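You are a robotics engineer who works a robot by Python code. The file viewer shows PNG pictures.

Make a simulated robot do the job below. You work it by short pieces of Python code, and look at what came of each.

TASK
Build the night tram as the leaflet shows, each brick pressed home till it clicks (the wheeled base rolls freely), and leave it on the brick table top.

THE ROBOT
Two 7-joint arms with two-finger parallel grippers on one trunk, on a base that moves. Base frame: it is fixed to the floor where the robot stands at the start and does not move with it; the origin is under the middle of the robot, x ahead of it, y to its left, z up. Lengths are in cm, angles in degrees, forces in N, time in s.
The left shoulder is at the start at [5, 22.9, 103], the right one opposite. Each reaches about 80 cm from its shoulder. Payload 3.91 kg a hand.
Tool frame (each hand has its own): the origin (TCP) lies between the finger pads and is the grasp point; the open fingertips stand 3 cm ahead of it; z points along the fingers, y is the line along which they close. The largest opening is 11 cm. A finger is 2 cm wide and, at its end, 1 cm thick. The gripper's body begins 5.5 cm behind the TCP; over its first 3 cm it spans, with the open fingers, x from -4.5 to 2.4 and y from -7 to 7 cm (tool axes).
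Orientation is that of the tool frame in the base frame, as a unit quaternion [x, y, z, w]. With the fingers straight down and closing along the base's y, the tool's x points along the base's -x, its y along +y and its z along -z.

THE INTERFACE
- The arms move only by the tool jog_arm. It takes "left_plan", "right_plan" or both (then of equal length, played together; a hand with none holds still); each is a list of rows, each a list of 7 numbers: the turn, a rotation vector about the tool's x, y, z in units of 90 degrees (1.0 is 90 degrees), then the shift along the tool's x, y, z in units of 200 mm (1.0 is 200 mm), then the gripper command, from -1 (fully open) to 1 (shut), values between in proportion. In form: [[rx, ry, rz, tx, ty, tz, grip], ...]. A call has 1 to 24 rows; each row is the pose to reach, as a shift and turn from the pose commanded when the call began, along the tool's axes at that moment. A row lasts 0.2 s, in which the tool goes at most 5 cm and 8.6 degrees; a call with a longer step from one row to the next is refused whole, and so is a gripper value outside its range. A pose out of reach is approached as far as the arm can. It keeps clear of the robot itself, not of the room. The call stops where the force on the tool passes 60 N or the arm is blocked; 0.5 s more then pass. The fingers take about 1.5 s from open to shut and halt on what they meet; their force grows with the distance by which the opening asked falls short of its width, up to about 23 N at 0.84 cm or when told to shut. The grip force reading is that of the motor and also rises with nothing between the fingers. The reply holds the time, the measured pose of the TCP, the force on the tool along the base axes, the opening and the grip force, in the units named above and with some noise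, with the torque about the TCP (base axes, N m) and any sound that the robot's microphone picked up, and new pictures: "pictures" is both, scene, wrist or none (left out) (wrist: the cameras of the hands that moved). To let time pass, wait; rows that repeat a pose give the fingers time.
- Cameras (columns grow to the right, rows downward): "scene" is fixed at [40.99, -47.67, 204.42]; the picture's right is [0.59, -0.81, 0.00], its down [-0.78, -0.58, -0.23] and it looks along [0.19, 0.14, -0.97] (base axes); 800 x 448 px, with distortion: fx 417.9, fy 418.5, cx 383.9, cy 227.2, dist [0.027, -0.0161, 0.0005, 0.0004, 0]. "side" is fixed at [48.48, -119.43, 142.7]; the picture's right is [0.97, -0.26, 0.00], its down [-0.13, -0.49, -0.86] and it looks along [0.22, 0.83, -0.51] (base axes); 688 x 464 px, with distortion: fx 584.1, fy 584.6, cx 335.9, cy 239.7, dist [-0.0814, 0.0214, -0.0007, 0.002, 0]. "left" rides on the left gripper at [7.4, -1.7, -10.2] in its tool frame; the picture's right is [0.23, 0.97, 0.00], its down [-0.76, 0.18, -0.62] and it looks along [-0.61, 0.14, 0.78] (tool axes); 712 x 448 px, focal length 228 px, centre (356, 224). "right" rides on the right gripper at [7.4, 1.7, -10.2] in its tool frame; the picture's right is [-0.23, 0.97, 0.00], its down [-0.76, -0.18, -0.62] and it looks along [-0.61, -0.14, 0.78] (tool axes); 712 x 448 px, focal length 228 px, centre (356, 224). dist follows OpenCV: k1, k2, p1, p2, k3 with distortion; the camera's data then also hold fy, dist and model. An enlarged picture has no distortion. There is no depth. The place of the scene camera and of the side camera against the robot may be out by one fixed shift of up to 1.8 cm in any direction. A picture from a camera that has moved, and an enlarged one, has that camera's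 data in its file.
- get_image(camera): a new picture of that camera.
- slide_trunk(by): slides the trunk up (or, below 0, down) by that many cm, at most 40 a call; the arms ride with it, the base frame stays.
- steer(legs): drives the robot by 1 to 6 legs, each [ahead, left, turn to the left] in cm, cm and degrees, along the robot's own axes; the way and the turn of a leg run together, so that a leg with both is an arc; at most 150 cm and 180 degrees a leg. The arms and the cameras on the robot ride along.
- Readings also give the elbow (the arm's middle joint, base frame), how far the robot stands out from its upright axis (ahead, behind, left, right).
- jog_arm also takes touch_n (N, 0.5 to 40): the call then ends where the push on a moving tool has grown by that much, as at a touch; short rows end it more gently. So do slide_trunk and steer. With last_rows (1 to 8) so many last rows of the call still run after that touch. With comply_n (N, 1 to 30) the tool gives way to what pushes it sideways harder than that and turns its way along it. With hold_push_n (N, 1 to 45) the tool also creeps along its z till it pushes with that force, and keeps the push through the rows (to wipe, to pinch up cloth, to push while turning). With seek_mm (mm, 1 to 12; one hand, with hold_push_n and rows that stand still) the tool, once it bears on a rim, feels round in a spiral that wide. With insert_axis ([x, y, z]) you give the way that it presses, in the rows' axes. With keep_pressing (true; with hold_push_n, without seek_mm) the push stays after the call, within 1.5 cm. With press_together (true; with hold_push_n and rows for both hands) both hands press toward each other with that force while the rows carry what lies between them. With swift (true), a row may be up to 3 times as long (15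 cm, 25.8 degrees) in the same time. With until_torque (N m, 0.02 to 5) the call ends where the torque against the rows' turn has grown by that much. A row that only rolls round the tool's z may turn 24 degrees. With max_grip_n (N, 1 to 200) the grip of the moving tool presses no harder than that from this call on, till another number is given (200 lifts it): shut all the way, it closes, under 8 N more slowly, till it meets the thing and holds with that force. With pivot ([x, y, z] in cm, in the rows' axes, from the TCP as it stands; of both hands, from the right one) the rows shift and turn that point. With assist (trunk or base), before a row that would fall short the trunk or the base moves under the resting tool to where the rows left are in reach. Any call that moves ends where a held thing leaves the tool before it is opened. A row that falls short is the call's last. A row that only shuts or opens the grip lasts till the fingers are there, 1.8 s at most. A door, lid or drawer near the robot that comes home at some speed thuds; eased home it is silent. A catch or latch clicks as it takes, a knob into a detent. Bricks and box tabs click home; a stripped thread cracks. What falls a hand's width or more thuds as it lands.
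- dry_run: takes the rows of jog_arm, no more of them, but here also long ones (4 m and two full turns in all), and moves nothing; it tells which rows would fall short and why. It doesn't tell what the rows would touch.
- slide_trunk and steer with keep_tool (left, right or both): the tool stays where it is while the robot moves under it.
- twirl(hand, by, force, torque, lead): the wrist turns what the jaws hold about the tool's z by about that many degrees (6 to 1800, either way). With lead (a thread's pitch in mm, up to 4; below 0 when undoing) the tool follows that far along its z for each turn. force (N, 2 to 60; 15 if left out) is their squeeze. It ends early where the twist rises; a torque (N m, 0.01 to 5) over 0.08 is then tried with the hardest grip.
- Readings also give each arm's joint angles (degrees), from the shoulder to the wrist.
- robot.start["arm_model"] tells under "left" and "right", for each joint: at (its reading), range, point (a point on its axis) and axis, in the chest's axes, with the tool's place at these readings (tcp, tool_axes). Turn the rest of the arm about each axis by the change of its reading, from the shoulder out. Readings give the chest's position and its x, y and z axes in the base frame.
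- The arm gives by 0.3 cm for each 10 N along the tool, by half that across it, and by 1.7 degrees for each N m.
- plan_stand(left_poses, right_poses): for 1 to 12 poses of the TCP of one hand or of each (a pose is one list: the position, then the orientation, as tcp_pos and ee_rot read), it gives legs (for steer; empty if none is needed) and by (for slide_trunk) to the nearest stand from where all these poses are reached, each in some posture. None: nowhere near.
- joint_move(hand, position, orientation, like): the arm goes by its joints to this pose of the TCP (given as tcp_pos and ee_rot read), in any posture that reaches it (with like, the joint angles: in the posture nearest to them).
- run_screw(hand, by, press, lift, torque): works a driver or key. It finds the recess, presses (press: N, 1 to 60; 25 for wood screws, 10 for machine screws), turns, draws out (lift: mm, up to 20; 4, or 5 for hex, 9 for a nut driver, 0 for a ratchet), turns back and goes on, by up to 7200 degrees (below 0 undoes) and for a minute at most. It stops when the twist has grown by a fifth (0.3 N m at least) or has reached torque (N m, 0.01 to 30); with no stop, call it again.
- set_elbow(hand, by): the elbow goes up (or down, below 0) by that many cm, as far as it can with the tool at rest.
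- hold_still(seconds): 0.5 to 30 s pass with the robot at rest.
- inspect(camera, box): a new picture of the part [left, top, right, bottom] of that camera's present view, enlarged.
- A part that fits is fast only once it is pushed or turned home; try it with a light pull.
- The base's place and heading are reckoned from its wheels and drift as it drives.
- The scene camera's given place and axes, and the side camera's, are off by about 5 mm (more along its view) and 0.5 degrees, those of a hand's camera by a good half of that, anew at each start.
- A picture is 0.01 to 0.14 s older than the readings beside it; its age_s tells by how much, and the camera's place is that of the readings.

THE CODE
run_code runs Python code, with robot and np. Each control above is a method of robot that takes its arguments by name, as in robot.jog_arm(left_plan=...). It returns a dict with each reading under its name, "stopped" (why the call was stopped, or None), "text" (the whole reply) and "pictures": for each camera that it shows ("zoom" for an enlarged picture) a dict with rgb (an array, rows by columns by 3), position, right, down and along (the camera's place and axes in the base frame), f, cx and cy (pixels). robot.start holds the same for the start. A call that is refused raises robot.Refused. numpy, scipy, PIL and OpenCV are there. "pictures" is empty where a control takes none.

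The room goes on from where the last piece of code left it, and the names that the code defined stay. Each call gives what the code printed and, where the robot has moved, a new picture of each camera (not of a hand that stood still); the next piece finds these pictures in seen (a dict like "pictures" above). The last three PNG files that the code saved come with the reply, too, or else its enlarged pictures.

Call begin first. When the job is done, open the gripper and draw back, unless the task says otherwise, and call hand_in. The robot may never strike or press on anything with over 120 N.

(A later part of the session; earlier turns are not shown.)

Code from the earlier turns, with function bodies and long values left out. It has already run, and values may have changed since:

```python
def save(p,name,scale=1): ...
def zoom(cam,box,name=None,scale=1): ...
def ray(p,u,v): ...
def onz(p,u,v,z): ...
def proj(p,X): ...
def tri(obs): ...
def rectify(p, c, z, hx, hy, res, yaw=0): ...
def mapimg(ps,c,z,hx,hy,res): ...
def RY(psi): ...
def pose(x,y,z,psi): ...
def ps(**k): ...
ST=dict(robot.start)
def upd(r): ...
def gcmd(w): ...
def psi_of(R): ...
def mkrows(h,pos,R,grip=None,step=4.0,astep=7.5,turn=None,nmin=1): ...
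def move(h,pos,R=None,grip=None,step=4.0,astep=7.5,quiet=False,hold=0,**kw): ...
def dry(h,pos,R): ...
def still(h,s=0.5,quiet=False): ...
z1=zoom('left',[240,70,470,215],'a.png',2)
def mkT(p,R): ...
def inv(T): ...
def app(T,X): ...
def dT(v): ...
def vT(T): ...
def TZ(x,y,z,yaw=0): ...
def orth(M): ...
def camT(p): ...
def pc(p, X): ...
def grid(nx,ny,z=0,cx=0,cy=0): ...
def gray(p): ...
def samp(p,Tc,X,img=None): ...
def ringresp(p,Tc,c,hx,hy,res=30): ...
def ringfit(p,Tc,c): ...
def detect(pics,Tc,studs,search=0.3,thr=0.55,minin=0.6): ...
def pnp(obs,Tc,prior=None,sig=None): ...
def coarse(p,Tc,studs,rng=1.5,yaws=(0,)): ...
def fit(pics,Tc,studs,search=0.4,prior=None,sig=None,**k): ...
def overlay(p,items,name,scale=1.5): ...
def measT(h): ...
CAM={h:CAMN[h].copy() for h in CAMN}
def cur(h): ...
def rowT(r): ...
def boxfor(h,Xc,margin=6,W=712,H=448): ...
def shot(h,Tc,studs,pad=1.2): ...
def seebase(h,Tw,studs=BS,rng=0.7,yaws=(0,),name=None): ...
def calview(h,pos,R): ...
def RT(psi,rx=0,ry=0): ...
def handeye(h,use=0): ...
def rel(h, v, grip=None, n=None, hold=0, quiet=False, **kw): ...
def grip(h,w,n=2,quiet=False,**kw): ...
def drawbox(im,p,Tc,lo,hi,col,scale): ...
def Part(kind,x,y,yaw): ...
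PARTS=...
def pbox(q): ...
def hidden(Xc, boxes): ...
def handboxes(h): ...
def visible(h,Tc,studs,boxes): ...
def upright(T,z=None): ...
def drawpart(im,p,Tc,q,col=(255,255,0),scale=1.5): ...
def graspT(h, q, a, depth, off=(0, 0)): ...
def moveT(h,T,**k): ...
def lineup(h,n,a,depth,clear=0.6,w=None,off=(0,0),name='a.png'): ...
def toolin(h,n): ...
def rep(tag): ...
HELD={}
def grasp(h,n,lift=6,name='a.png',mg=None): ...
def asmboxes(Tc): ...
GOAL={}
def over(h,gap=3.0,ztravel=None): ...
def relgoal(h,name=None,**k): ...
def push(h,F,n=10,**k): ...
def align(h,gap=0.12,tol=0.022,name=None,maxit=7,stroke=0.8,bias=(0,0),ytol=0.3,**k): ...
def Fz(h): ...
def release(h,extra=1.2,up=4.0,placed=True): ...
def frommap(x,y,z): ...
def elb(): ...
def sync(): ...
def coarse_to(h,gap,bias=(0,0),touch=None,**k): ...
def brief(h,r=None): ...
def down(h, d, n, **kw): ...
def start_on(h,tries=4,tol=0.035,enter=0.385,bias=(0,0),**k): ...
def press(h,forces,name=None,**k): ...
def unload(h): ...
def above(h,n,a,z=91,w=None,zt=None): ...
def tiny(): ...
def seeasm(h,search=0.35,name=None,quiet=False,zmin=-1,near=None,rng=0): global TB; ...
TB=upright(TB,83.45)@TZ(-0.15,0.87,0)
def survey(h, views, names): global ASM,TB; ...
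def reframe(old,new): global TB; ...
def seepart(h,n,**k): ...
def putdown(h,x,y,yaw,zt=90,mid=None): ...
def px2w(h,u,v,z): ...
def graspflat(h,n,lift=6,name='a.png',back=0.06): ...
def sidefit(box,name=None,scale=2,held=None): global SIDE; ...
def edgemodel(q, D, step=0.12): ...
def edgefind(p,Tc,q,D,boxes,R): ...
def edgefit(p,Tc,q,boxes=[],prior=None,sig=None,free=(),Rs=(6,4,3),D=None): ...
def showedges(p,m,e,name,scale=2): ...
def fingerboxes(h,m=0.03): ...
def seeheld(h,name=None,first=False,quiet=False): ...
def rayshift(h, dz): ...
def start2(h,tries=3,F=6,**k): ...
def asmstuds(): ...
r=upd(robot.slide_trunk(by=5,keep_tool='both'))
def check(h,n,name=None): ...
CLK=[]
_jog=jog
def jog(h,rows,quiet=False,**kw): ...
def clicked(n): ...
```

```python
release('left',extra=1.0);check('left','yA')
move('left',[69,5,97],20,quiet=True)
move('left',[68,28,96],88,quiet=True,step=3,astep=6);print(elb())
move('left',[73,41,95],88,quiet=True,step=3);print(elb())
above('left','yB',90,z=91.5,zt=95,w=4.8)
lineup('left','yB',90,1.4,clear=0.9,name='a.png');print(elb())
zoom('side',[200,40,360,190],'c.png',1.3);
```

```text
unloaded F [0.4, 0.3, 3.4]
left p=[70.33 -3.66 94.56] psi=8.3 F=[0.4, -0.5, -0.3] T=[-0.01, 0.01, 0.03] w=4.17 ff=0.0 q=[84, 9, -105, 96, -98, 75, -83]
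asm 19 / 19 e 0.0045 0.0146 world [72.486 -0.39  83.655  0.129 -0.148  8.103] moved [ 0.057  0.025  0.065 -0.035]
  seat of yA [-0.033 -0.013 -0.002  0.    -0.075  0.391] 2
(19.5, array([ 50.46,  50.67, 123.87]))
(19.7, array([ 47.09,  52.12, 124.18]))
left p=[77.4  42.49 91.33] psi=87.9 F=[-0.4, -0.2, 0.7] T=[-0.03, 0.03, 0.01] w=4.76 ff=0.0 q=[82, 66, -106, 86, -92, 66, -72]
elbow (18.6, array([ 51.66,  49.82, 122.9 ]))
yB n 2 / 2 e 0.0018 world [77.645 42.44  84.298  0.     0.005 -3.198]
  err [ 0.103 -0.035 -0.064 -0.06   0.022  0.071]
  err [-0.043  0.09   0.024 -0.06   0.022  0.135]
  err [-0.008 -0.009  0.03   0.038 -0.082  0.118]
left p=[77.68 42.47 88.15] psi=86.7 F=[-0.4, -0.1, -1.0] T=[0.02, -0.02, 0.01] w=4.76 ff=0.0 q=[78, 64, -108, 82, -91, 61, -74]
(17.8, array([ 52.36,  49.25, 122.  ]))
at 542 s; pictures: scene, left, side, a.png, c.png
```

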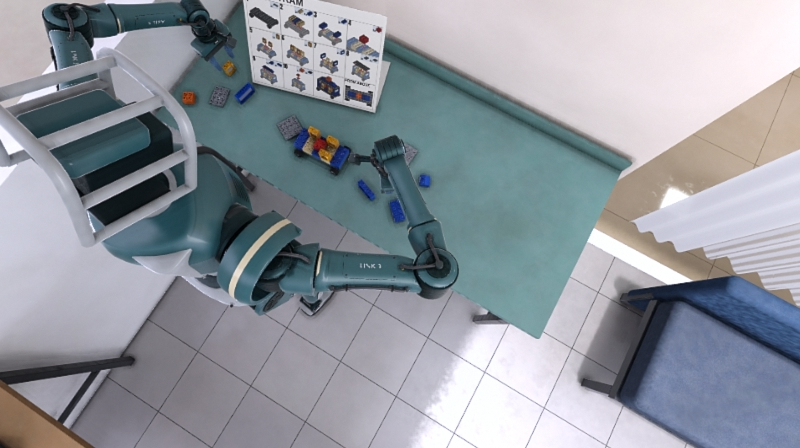

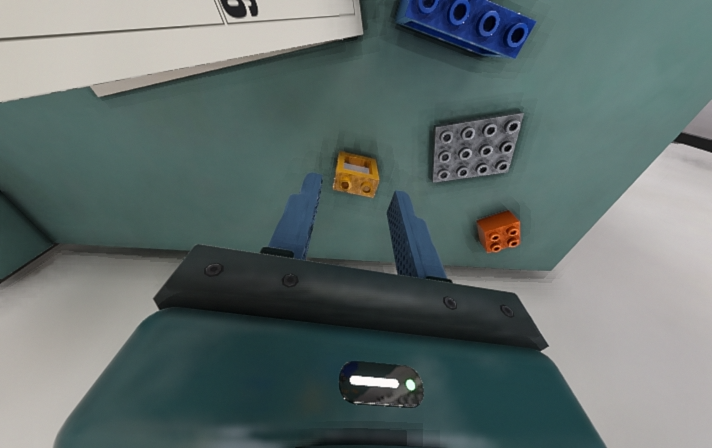

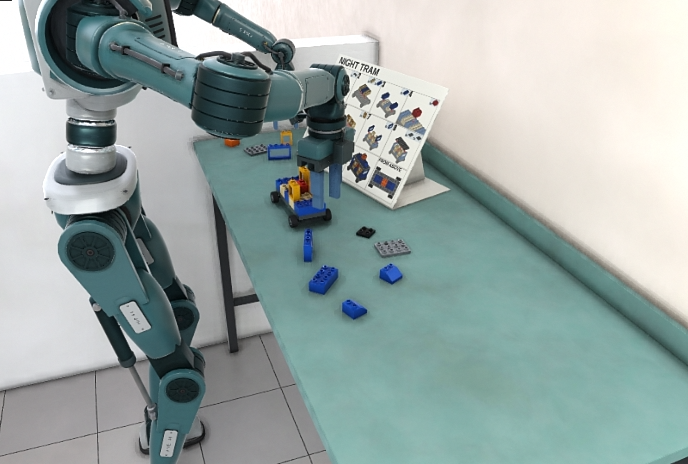

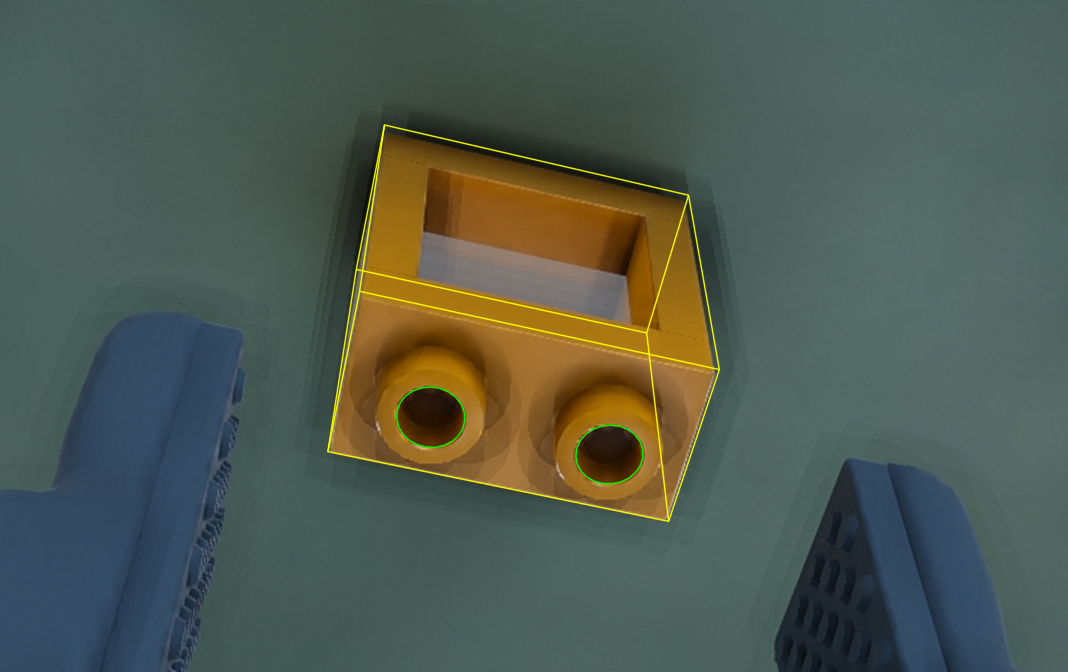

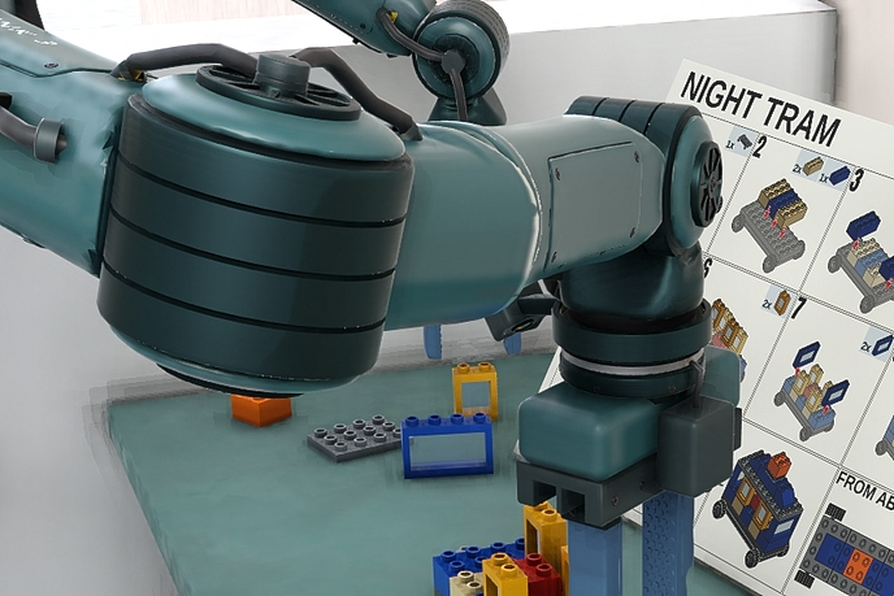

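```python
print('leaflet corner',px2w('left',363,36,80.3),px2w('left',363,36,79.9))
grasp('left','yB',lift=8,name=None)
GOAL['yB']=TZ(-2.4,3.2,5.76,-90)
move('left',[70,38,96],88,quiet=True,step=3)
move('left',[66,18,97],60,quiet=True,step=3,astep=6);seeheld('left')
over('left',4.6,ztravel=97)
seeheld('left');seeasm('left',search=0.55);
coarse_to('left',2.2,(-0.15,-0.15));coarse_to('left',0.6,(-0.15,-0.15),touch=3)
seeheld('left')
ok=False
if start2('left',name='a.png'): ok=press('left',[8,13])
print(clicked('yB'))
```

```text
leaflet corner [78.651 33.98  80.3  ] [78.642 33.972 79.9  ]
left p=[77.62 42.37 85.39] psi=86.8 F=[0.0, -0.3, 1.4] T=[0.03, 0.04, 0.01] w=4.76 ff=0.1 q=[74, 61, -108, 78, -91, 57, -75]
  before closing [ 0.083  0.095  0.07   0.061 -0.017 -0.073]
left p=[77.63 42.36 85.38] psi=86.8 F=[0.5, 0.0, -0.3] T=[-0.03, 0.01, -0.01] w=3.11 ff=22.7 q=[74, 61, -108, 78, -91, 57, -75]
left p=[77.63 42.37 85.38] psi=86.8 F=[0.6, 0.4, 0.3] T=[-0.04, 0.02, -0.02] w=3.11 ff=23.6 q=[74, 61, -108, 78, -91, 57, -75]
left p=[77.72 42.46 93.29] psi=86.8 F=[0.2, -0.6, 0.6] T=[0.02, 0.01, -0.01] w=3.11 ff=23.1 q=[83, 67, -105, 87, -92, 68, -73]
held yB 224 med px 0.34 dev from plan (part frame) [-0.031  0.088  0.094  0.267 -0.089  0.175]
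held yB 219 med px 0.4 dev from plan (part frame) [-0.036  0.107  0.055  0.196 -0.188  0.19 ]
left p=[69.44  2.53 95.59] psi=8.0 F=[-0.6, -0.3, -0.7] T=[-0.01, -0.04, -0.02] w=3.11 ff=22.8 q=[86, 20, -106, 107, -98, 75, -83]
held yB 217 med px 0.61 dev from plan (part frame) [-0.023  0.078  0.099  0.273 -0.074  0.299]
asm 15 / 15 e 0.0047 0.0199 world [72.5   -0.288 83.582 -0.085 -0.101  8.012] moved [ 0.028  0.099 -0.072 -0.091]
held yB 218 med px 0.36 dev from plan (part frame) [-0.015  0.053  0.141  0.365 -0.02   0.226]
asm 7 / 8 e 0.0023 0.0054 world [72.512 -0.15  83.555  0.066 -0.123  8.096] moved [ 0.043 -0.01  -0.056  0.054]
  bottom xy [-0.141 -0.239] gap 0.683 ang [ 0.033 -0.039 -0.142]
  bottom xy [-0.009  0.021] gap 0.152 ang [ 0.032 -0.022 -0.144]
left p=[69.55  2.55 90.42] psi=7.7 F=[-0.1, 0.5, 0.6] T=[-0.05, -0.02, -0.01] w=3.11 ff=22.9 q=[81, 19, -109, 103, -104, 71, -84] | heard: click / stopped in row 14 (left hand): touch
  above seat [ 0.004 -0.006  0.028 -0.108 -0.389 -0.214] slip [-0.013  0.043  0.155  0.263 -0.381  0.045] base [72.424 -0.246 83.536  0.148 -0.14   7.941]
left p=[69.56  2.56 90.42] psi=7.7 F=[-1.1, 0.0, 6.8] T=[0.03, 0.01, 0.02] w=3.11 ff=23.1 q=[81, 19, -109, 103, -104, 71, -84]
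  above seat [ 0.006 -0.007  0.025 -0.075 -0.377 -0.216] slip [-0.013  0.043  0.155  0.269 -0.373  0.045] base [72.432 -0.234 83.537  0.142 -0.113  7.943]
left p=[69.59  2.53 90.41] psi=7.7 F=[-0.3, -0.4, 11.2] T=[0.08, 0.04, 0.02] w=3.11 ff=23.2 q=[81, 19, -109, 103, -104, 71, -84]
  above seat [ 0.    -0.008  0.024 -0.069 -0.442 -0.234] slip [-0.015  0.044  0.153  0.269 -0.412  0.022] base [72.463 -0.266 83.525  0.167 -0.106  7.937]
True
at 565 s; pictures: scene, left, side, a.png
```

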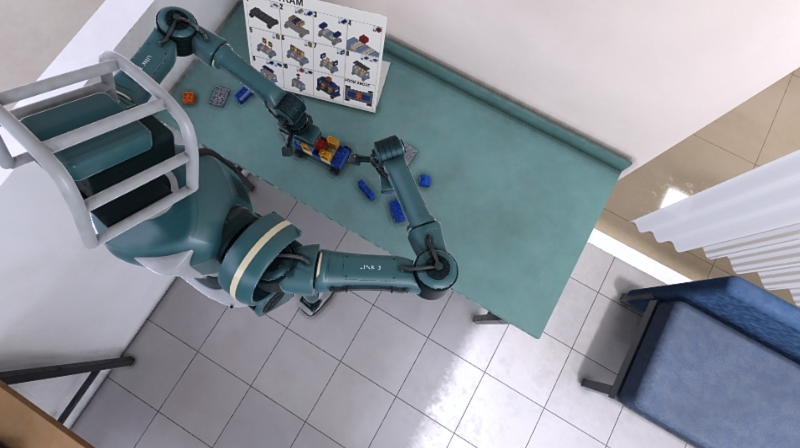

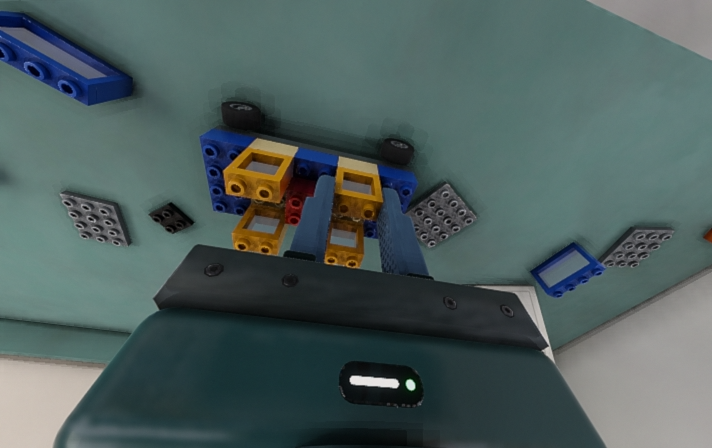

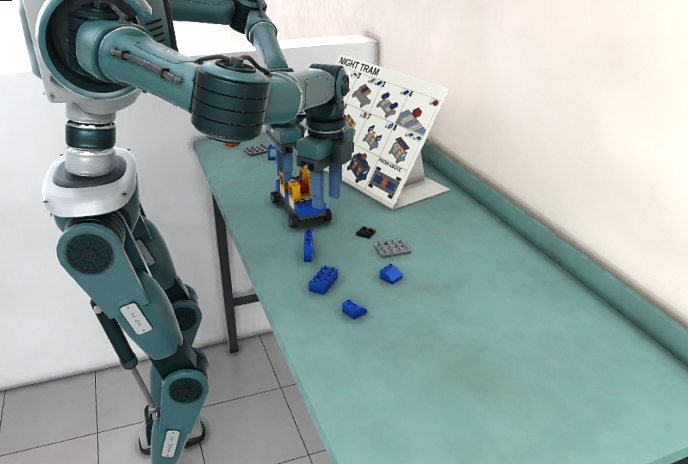

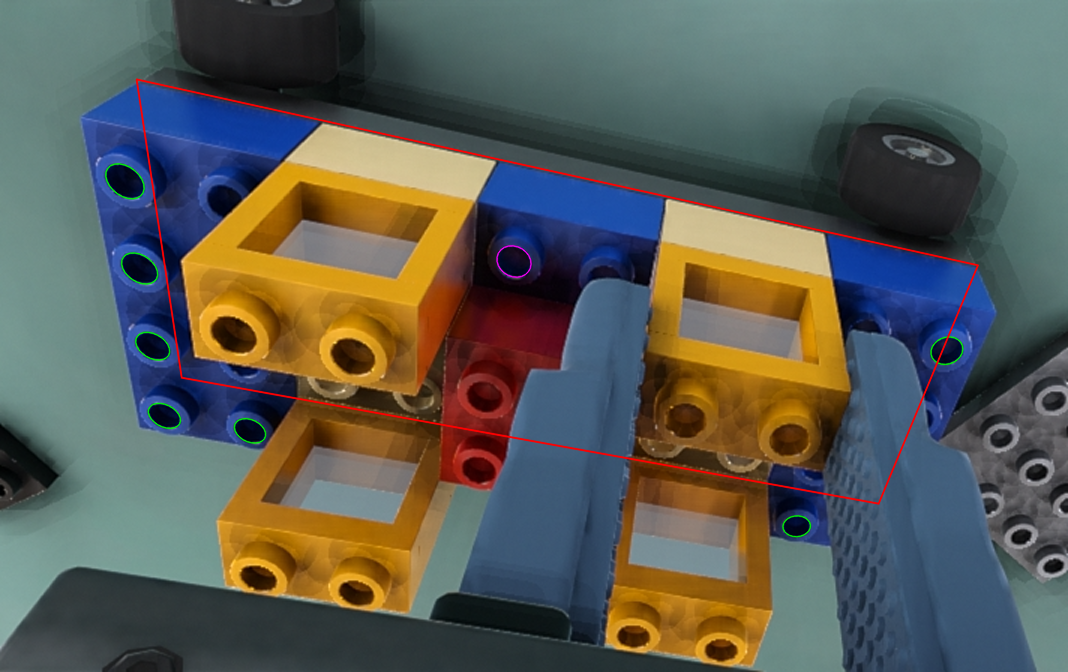

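```python
release('left',extra=1.0);check('left','yB')
ZMAX=20
survey('left',[([71,0,97],8),([72.5,0,96],55),([72.5,2,96],98),([72.5,-4,96],98)],['red','yA','yB','yC','yD'])
Tz1=inv(camT(z1))@TZ(73.318,-1.236,83.211,8.288);U=inv(Tz1)
for u,v in [(233/2,97/2),(1213/2,355/2)]:
    d=U[:3,:3]@np.array([(u-z1['cx'])/z1['f'],(v-z1['cy'])/z1['f'],1]);o=U[:3,3]
    print('hub',o+d*(-2.2-o[2])/d[2],o+d*(-4.9-o[0])/d[0])
move('left',[68,22,97],88,quiet=True,step=3)
above('left','wL',90,z=91.5,zt=96,w=7.6)
lineup('left','wL',90,1.6,clear=0.9,w=7.6,name='a.png');print(elb())
```

```text
unloaded F [-2.1, -0.7, 2.7]
left p=[69.68  2.73 94.42] psi=7.7 F=[0.3, 0.2, -0.4] T=[0.01, 0.0, 0.01] w=4.2 ff=0.1 q=[85, 20, -106, 106, -100, 74, -84]
asm 16 / 17 e 0.006 0.0181 world [72.472 -0.184 83.621  0.145 -0.016  7.955] moved [0.02  0.08  0.096 0.018]
  seat of yB [-0.009  0.009 -0.002 -0.    -0.069 -0.104] 2
rms 0.004670316520118218
red [-0.014 -0.     0.002 -0.041 -0.059 -0.125] seen 16
yA [-0.043 -0.01   0.001  0.    -0.082  0.236] seen 8
yB [-0.012  0.018 -0.004  0.     0.185  0.002] seen 7
yC [ 0.026  0.03   0.001 -0.    -0.015 -0.021] seen 5
yD [ 0.001 -0.01  -0.015 -0.    -0.09  -0.208] seen 4
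hub [-4.576 -6.513 -2.2  ] [-4.9   -6.093 -0.574]
hub [-4.611  6.529 -2.2  ] [-4.9    5.954 -0.734]
left p=[73.24 32.43 91.42] psi=85.0 F=[0.3, 0.2, -0.5] T=[0.03, -0.01, -0.02] w=7.57 ff=0.0 q=[85, 65, -111, 106, -99, 66, -52]
elbow (18.3, array([ 51.64,  49.44, 122.51]))
wL n 4 / 4 e 0.001 world [73.757 32.437 84.243  0.     0.    -5.242]
  err [ 0.125  0.067 -0.003  0.04  -0.002  0.352]
  err [-0.12  -0.052  0.029  0.019 -0.021 -0.208]
  err [ 0.054 -0.062  0.018  0.06  -0.023 -0.157]
left p=[73.76 32.45 88.12] psi=84.7 F=[-0.3, -1.2, -0.3] T=[-0.01, -0.03, 0.02] w=7.57 ff=0.1 q=[81, 62, -111, 102, -101, 62, -52]
(17.3, array([ 53.01,  48.8 , 121.33]))
at 584 s; pictures: scene, left, side, a.png
```

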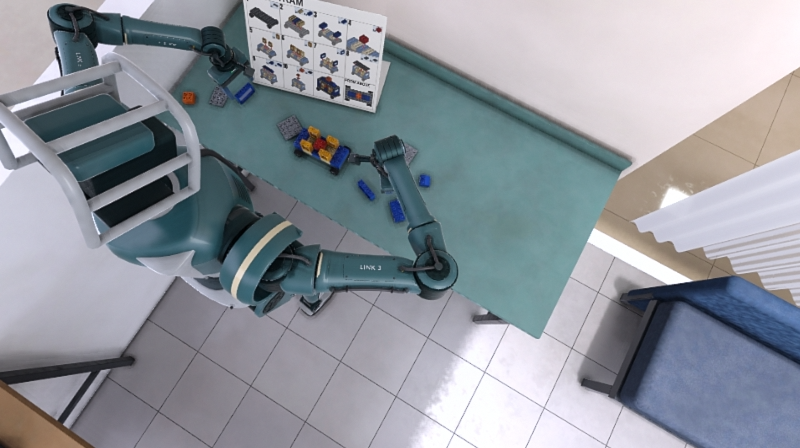

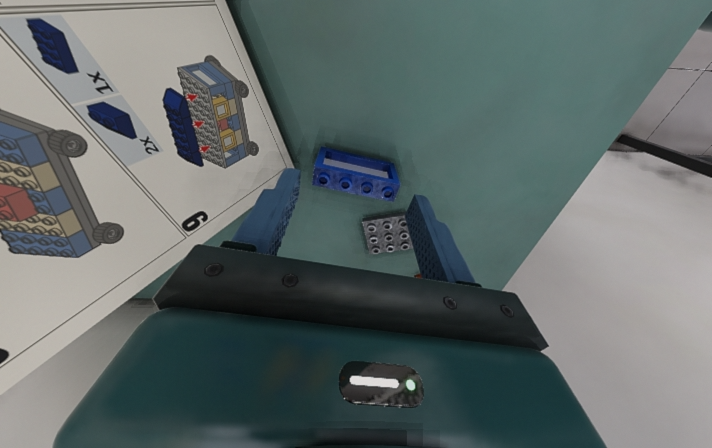

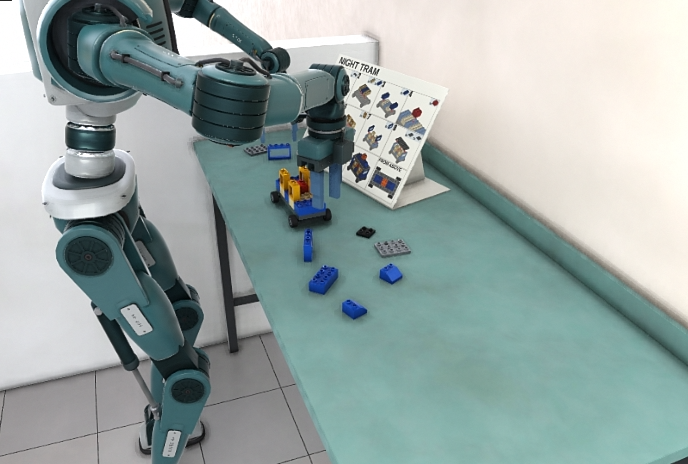

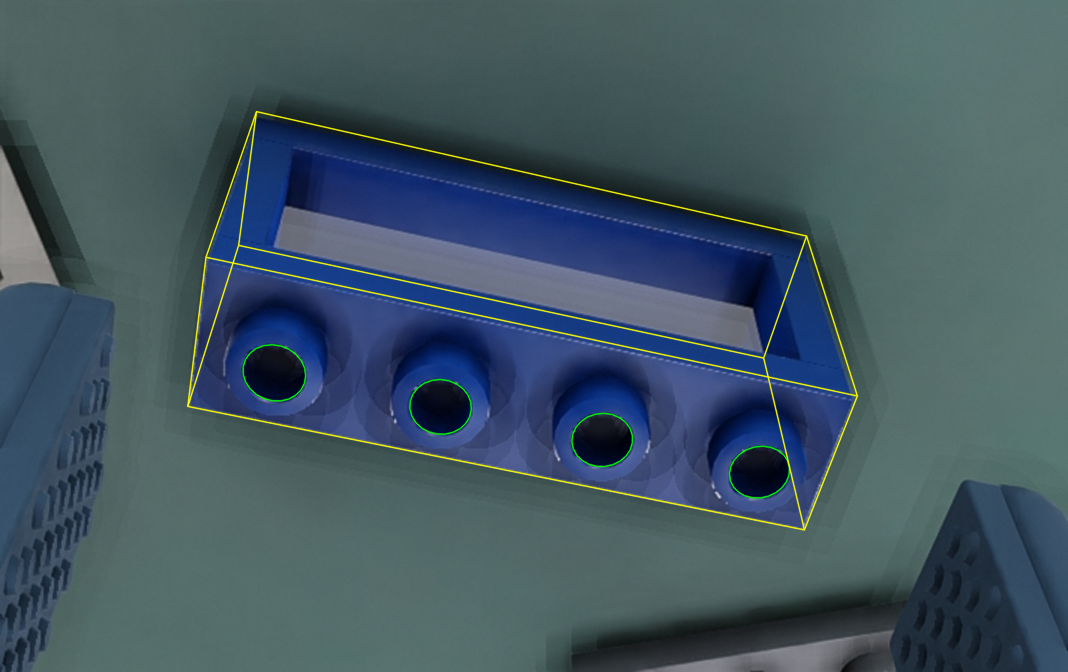

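```python
lineup('left','wL',90,2.3,clear=0.9,w=7.4,name=None)
grasp('left','wL',lift=10,name='b.png')
GOAL['wL']=TZ(0,7.2,5.76,0)
move('left',[69,22,96],90,quiet=True,step=3);seeheld('left')
over('left',4.6,ztravel=96)
seeheld('left');seeasm('left',search=0.55);
coarse_to('left',2.2,(0,0.1));coarse_to('left',0.6,(0,0),touch=3)
seeheld('left','c.png');relgoal('left','a.png');
```

```text
wL n 4 / 4 e 0.0011 world [73.758 32.427 84.127  0.     0.003 -5.497]
  err [-0.052  0.048  0.003  0.021  0.019  0.252]
left p=[73.79 32.4  88.12] psi=84.7 F=[0.8, -0.5, 0.3] T=[0.04, 0.0, -0.01] w=7.42 ff=0.0 q=[81, 62, -111, 102, -101, 62, -52]
left p=[73.63 32.52 84.55] psi=84.3 F=[0.3, 0.9, 0.7] T=[0.01, -0.02, -0.02] w=7.42 ff=0.1 q=[76, 60, -112, 98, -103, 58, -53]
  before closing [ 0.025 -0.029 -0.037 -0.019 -0.018  0.203]
left p=[73.62 32.54 84.55] psi=84.3 F=[-0.2, -0.5, -0.7] T=[-0.01, 0.02, 0.01] w=6.28 ff=22.7 q=[76, 60, -112, 98, -103, 58, -53]
left p=[73.62 32.54 84.55] psi=84.3 F=[0.2, -0.2, -0.2] T=[0.03, 0.01, -0.01] w=6.28 ff=22.6 q=[76, 60, -112, 98, -103, 58, -53]
left p=[73.61 32.48 94.44] psi=84.3 F=[0.3, -0.3, 1.0] T=[-0.02, 0.01, 0.0] w=6.28 ff=22.8 q=[88, 66, -108, 108, -97, 71, -53]
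held wL 356 med px 0.43 dev from plan (part frame) [-0.029 -0.028 -0.05   0.043 -0.022  0.17 ]
held wL 356 med px 0.4 dev from plan (part frame) [-0.029 -0.015 -0.064 -0.074  0.008  0.171]
left p=[71.26  6.98 94.83] psi=97.5 F=[-0.2, 0.1, 0.2] T=[0.02, 0.01, 0.0] w=6.28 ff=22.0 q=[83, 28, -103, 108, -102, 77, 0]
held wL 357 med px 0.45 dev from plan (part frame) [-0.03  -0.019 -0.061 -0.054 -0.046  0.178]
asm 24 / 25 e 0.0099 0.0339 world [72.491 -0.122 83.527  0.167  0.07   8.041] moved [ 0.104 -0.036 -0.075  0.105]
held wL 359 med px 0.41 dev from plan (part frame) [-0.032 -0.022 -0.064 -0.103 -0.007  0.184]
  above seat [ 0.003  0.026  1.041 -0.325  0.406 -0.135] slip [-0.032 -0.022 -0.064 -0.101 -0.008  0.183] base [72.392 -0.188 83.53   0.535 -0.302  7.881]
at 597 s; pictures: scene, left, side, b.png, c.png, a.png
```

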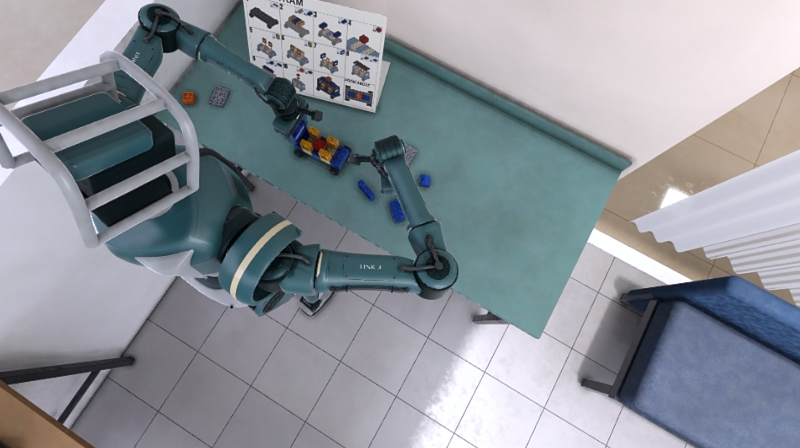

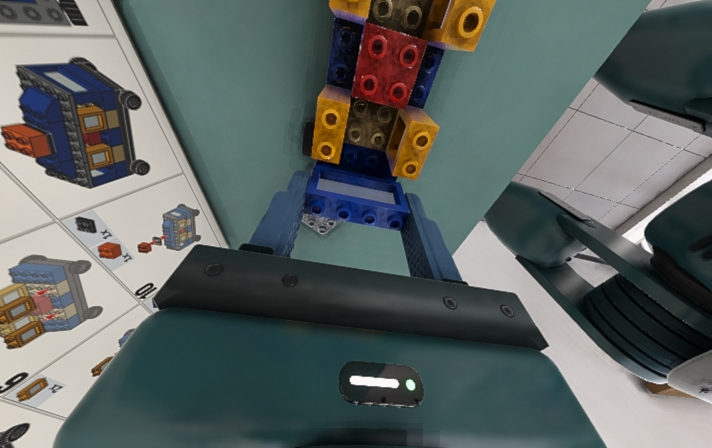

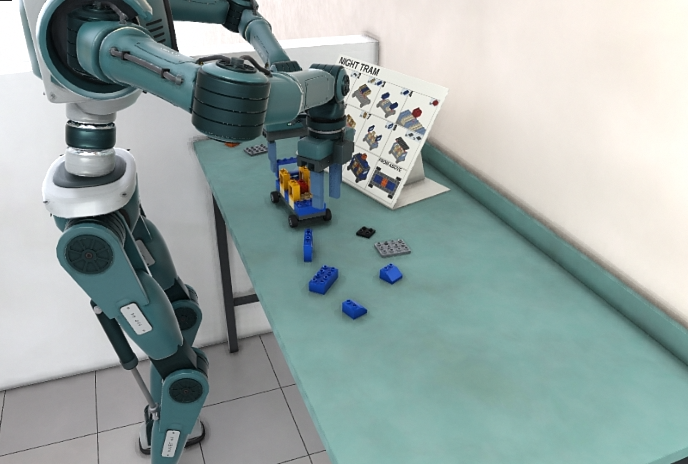

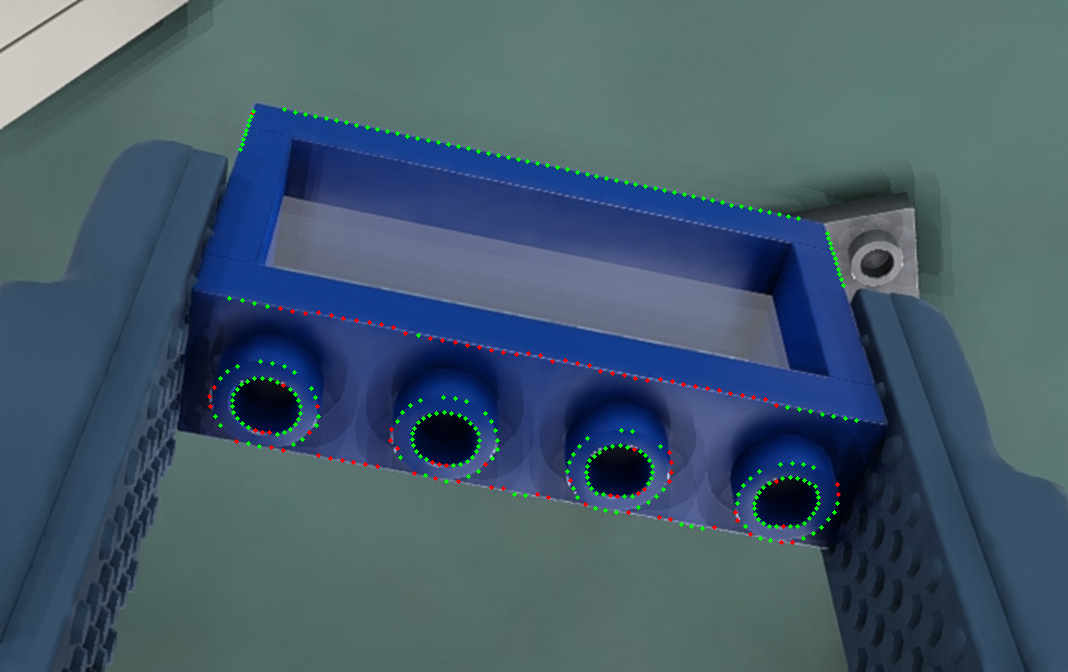

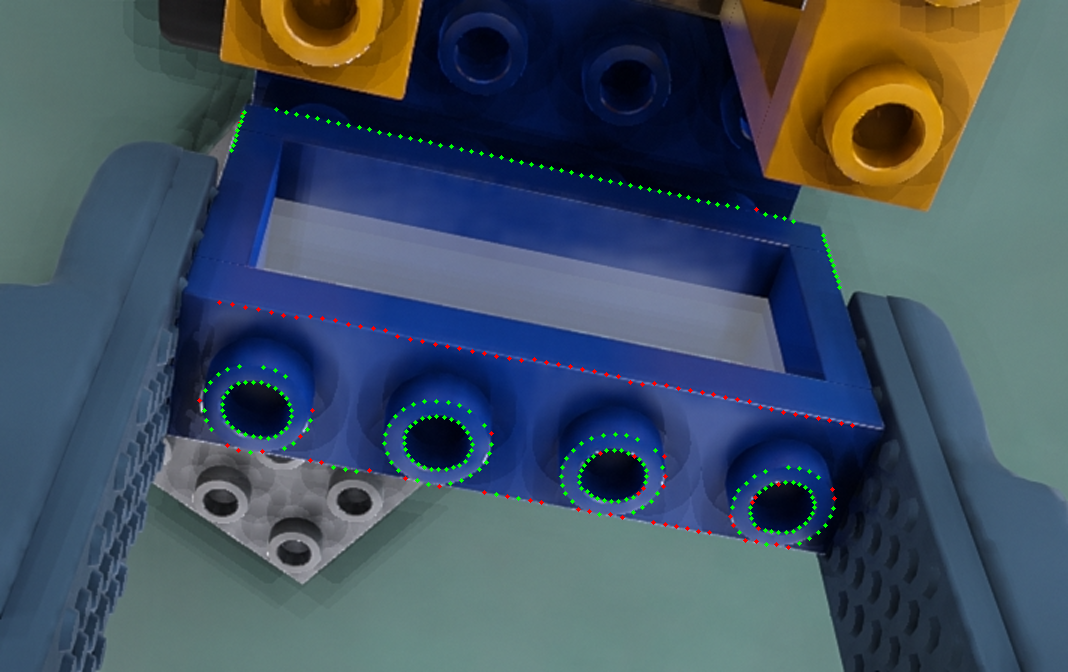

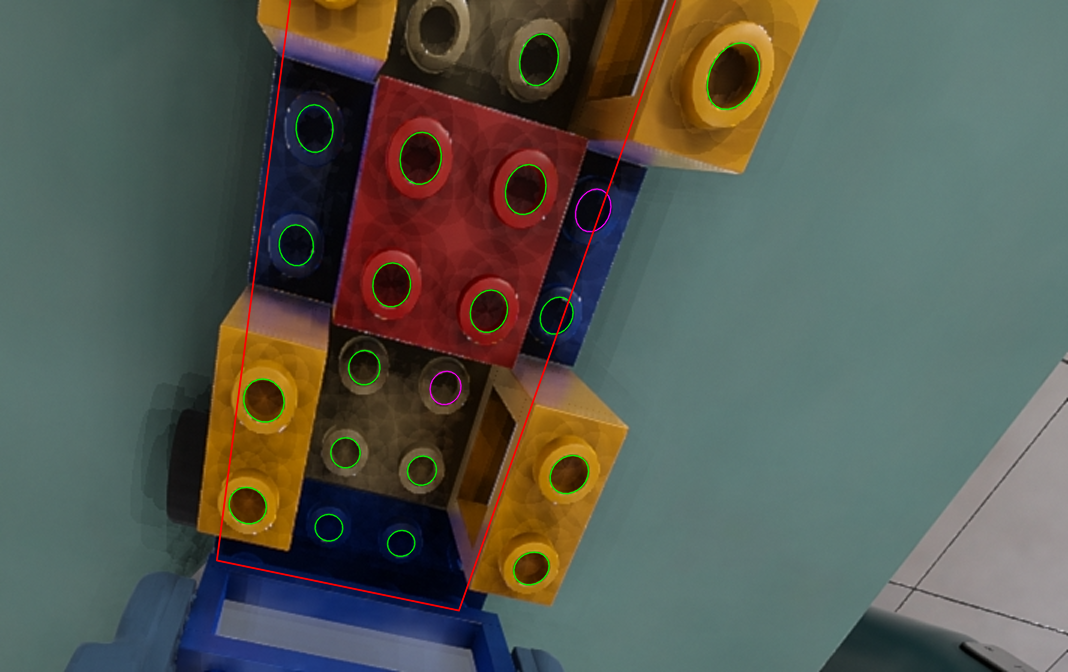

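```python
def press_end(h,forces,**k):
    n=HELD[h][0]
    for F in forces:
        r=push(h,F,6); e=relgoal(h,**k)
        if clicked(n): print('CLICK at',F); return True
        if abs(vT(TB)[3])>1.8: print('tipping'); return False
    return False
ok=False
if start_on('left',enter=0.385,tries=1,tol=0.03): ok=press_end('left',[9,12,15,19])
zoom('side',[255,140,340,215],'c.png',1.5);
```

```text
asm 18 / 20 e 0.0092 0.0375 world [72.393 -0.189 83.532  0.513 -0.312  7.88 ] moved [ 0.001 -0.002  0.002 -0.   ]
  bottom xy [-0.028  0.002] gap 0.592 ang [-0.303  0.413 -0.135]
  bottom xy [-0.043 -0.   ] gap 0.170 ang [ 0.372  0.273 -0.201]
  bottom xy [ 0.034 -0.003] gap 0.052 ang [ 0.102 -0.482  0.322]
  bottom xy [-0.045 -0.055] gap 0.184 ang [-0.231  0.185 -0.179]
left p=[71.5   6.95 90.14] psi=97.5 F=[0.5, 0.1, 0.7] T=[0.0, 0.01, 0.02] w=6.28 ff=22.9 q=[79, 26, -106, 104, -106, 72, -1] | stopped in row 10 (left hand): touch
  above seat [-0.006 -0.108  0.378 -0.076  0.179 -0.29 ] slip [-0.031 -0.033 -0.058  0.012 -0.01   0.073] base [72.492 -0.097 83.585  0.1   -0.345  7.905]
left p=[71.47  6.87 90.  ] psi=97.5 F=[0.1, -0.5, 9.5] T=[0.03, 0.0, -0.01] w=6.28 ff=22.8 q=[78, 27, -106, 104, -106, 72, -1]
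  above seat [-0.014  0.052  0.141 -0.248  0.066 -0.077] slip [-0.031 -0.03  -0.059  0.062  0.014  0.112] base [72.451 -0.315 83.652  0.312 -0.193  7.732]
left p=[71.57  6.91 89.74] psi=97.5 F=[0.0, -0.3, 11.5] T=[-0.04, 0.1, -0.01] w=6.28 ff=22.4 q=[78, 26, -106, 103, -106, 72, -1] | heard: click
  above seat [-0.01   0.035 -0.057 -0.048  0.152 -0.053] slip [-0.031 -0.034 -0.056  0.095  0.023  0.103] base [72.543 -0.289 83.623  0.07  -0.2    7.698]
CLICK at 12
at 608 s; pictures: scene, left, side, c.png
```

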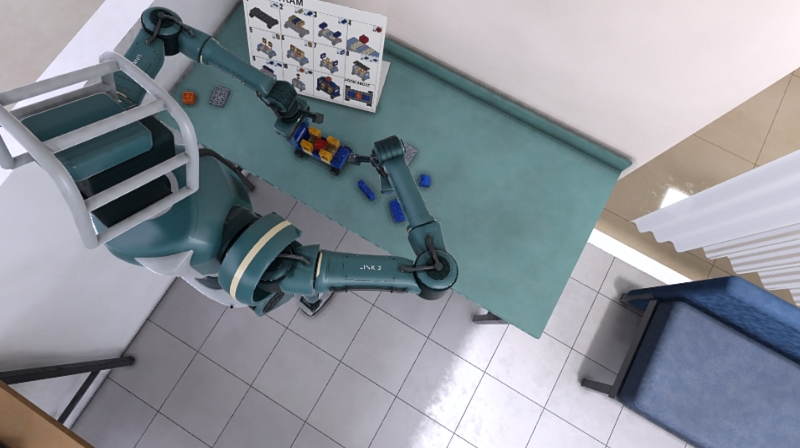

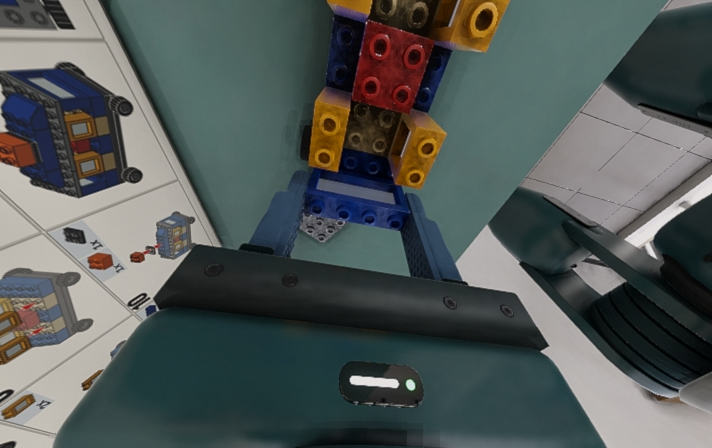

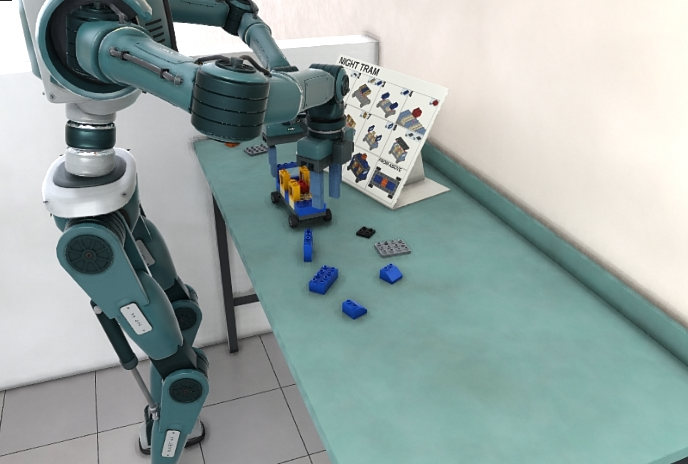

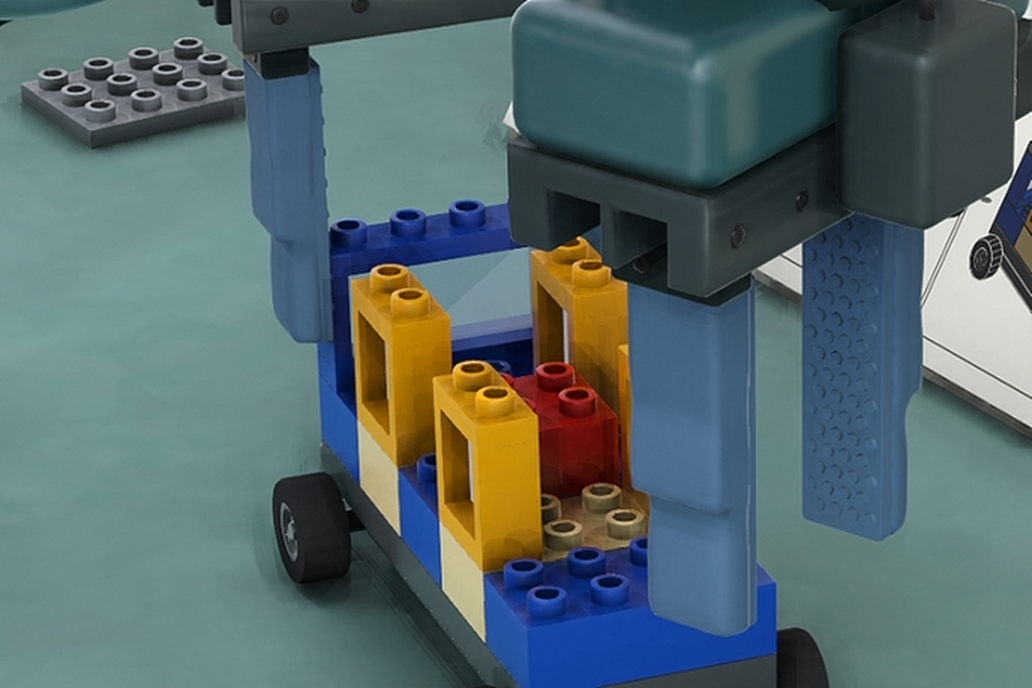

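```python
release('left',extra=1.2,up=5);check('left','wL')
move('left',[68,24,98],95,quiet=True,step=3)
above('right','wR',-90,z=92,zt=97,w=7.6)
lineup('right','wR',-90,2.3,clear=0.9,w=7.6,name=None)
grasp('right','wR',lift=10,name='b.png')
GOAL['wR']=TZ(0,-7.2,5.76,0)
move('right',[72,-16,96],-70,quiet=True,step=3,astep=6);seeheld('right')
over('right',4.6,ztravel=96)
seeheld('right');seeasm('right',search=0.55);
coarse_to('right',2.2,(0,-0.1));coarse_to('right',0.6,(0,0),touch=3)
seeheld('right');relgoal('right','a.png');
```

```text
unloaded F [-0.3, 0.5, 0.6]
left p=[71.38  6.93 94.65] psi=97.5 F=[0.1, -1.4, -0.4] T=[0.0, -0.01, -0.02] w=7.58 ff=0.1 q=[83, 28, -103, 108, -101, 77, -1]
asm 21 / 25 e 0.0088 0.0341 world [72.42  -0.203 83.488  0.143 -0.177  7.746] moved [-0.11   0.102 -0.135  0.049]
  seat of wL [-0.009  0.011 -0.006 -0.     0.196  0.122] 4
right p=[ 70.05 -19.19  92.14] psi=-15.1 F=[-1.9, -0.3, -0.2] T=[0.03, -0.01, 0.02] w=7.61 ff=0.1 q=[75, 50, -99, 116, -108, 76, -96]
wR n 4 / 4 e 0.0009 world [ 69.907 -19.018  84.054   0.001  -0.001  74.812]
  err [ 0.092  0.044  0.081  0.028 -0.004  0.225]
  err [-0.022  0.001 -0.017 -0.004 -0.028 -0.323]
right p=[ 70.01 -19.16  88.09] psi=-15.6 F=[-0.3, -0.6, -0.4] T=[-0.04, -0.01, -0.04] w=7.61 ff=0.1 q=[70, 48, -101, 112, -113, 72, -95]
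right p=[ 69.95 -19.03  84.47] psi=-15.2 F=[0.8, -0.4, 0.1] T=[0.02, -0.01, 0.01] w=7.61 ff=0.0 q=[66, 46, -102, 108, -116, 68, -96]
  before closing [-0.106 -0.174  0.037 -0.    -0.033 -0.136]
right p=[ 69.95 -19.03  84.46] psi=-15.2 F=[0.3, -0.3, 0.2] T=[0.02, -0.01, 0.0] w=6.29 ff=22.9 q=[66, 46, -103, 108, -116, 68, -96]
right p=[ 69.95 -19.03  84.46] psi=-15.2 F=[-0.3, 0.0, 0.4] T=[0.0, -0.02, -0.02] w=6.29 ff=22.6 q=[66, 46, -103, 108, -116, 68, -96]
right p=[ 69.9  -18.94  94.2 ] psi=-15.2 F=[0.2, 0.0, 0.2] T=[0.01, -0.01, 0.02] w=6.29 ff=22.9 q=[77, 50, -98, 118, -106, 78, -94]
held wR 359 med px 0.3 dev from plan (part frame) [-0.022 -0.192  0.051 -0.009 -0.055 -0.082]
held wR 355 med px 0.32 dev from plan (part frame) [-0.019 -0.175  0.07  -0.148 -0.042 -0.029]
right p=[73.3  -7.18 94.69] psi=-82.3 F=[-0.1, -0.2, 0.3] T=[0.01, -0.01, 0.0] w=6.29 ff=22.8 q=[74, 28, -92, 104, -106, 84, -20]
held wR 355 med px 0.39 dev from plan (part frame) [-0.019 -0.18   0.067 -0.084 -0.01  -0.035]
asm 24 / 25 e 0.0086 0.0337 world [72.473 -0.211 83.344  0.218 -0.073  7.701] moved [ 0.052 -0.015 -0.144 -0.045]
held wR 363 med px 0.35 dev from plan (part frame) [-0.02  -0.176  0.069 -0.051 -0.042 -0.007]
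  above seat [ 0.027  0.051  1.066 -0.1    0.027  0.061] slip [-0.019 -0.176  0.069 -0.054 -0.041 -0.008] base [72.479 -0.25  83.477  0.399 -0.256  7.64 ]
at 632 s; pictures: scene, right, left, side, b.png, a.png
```

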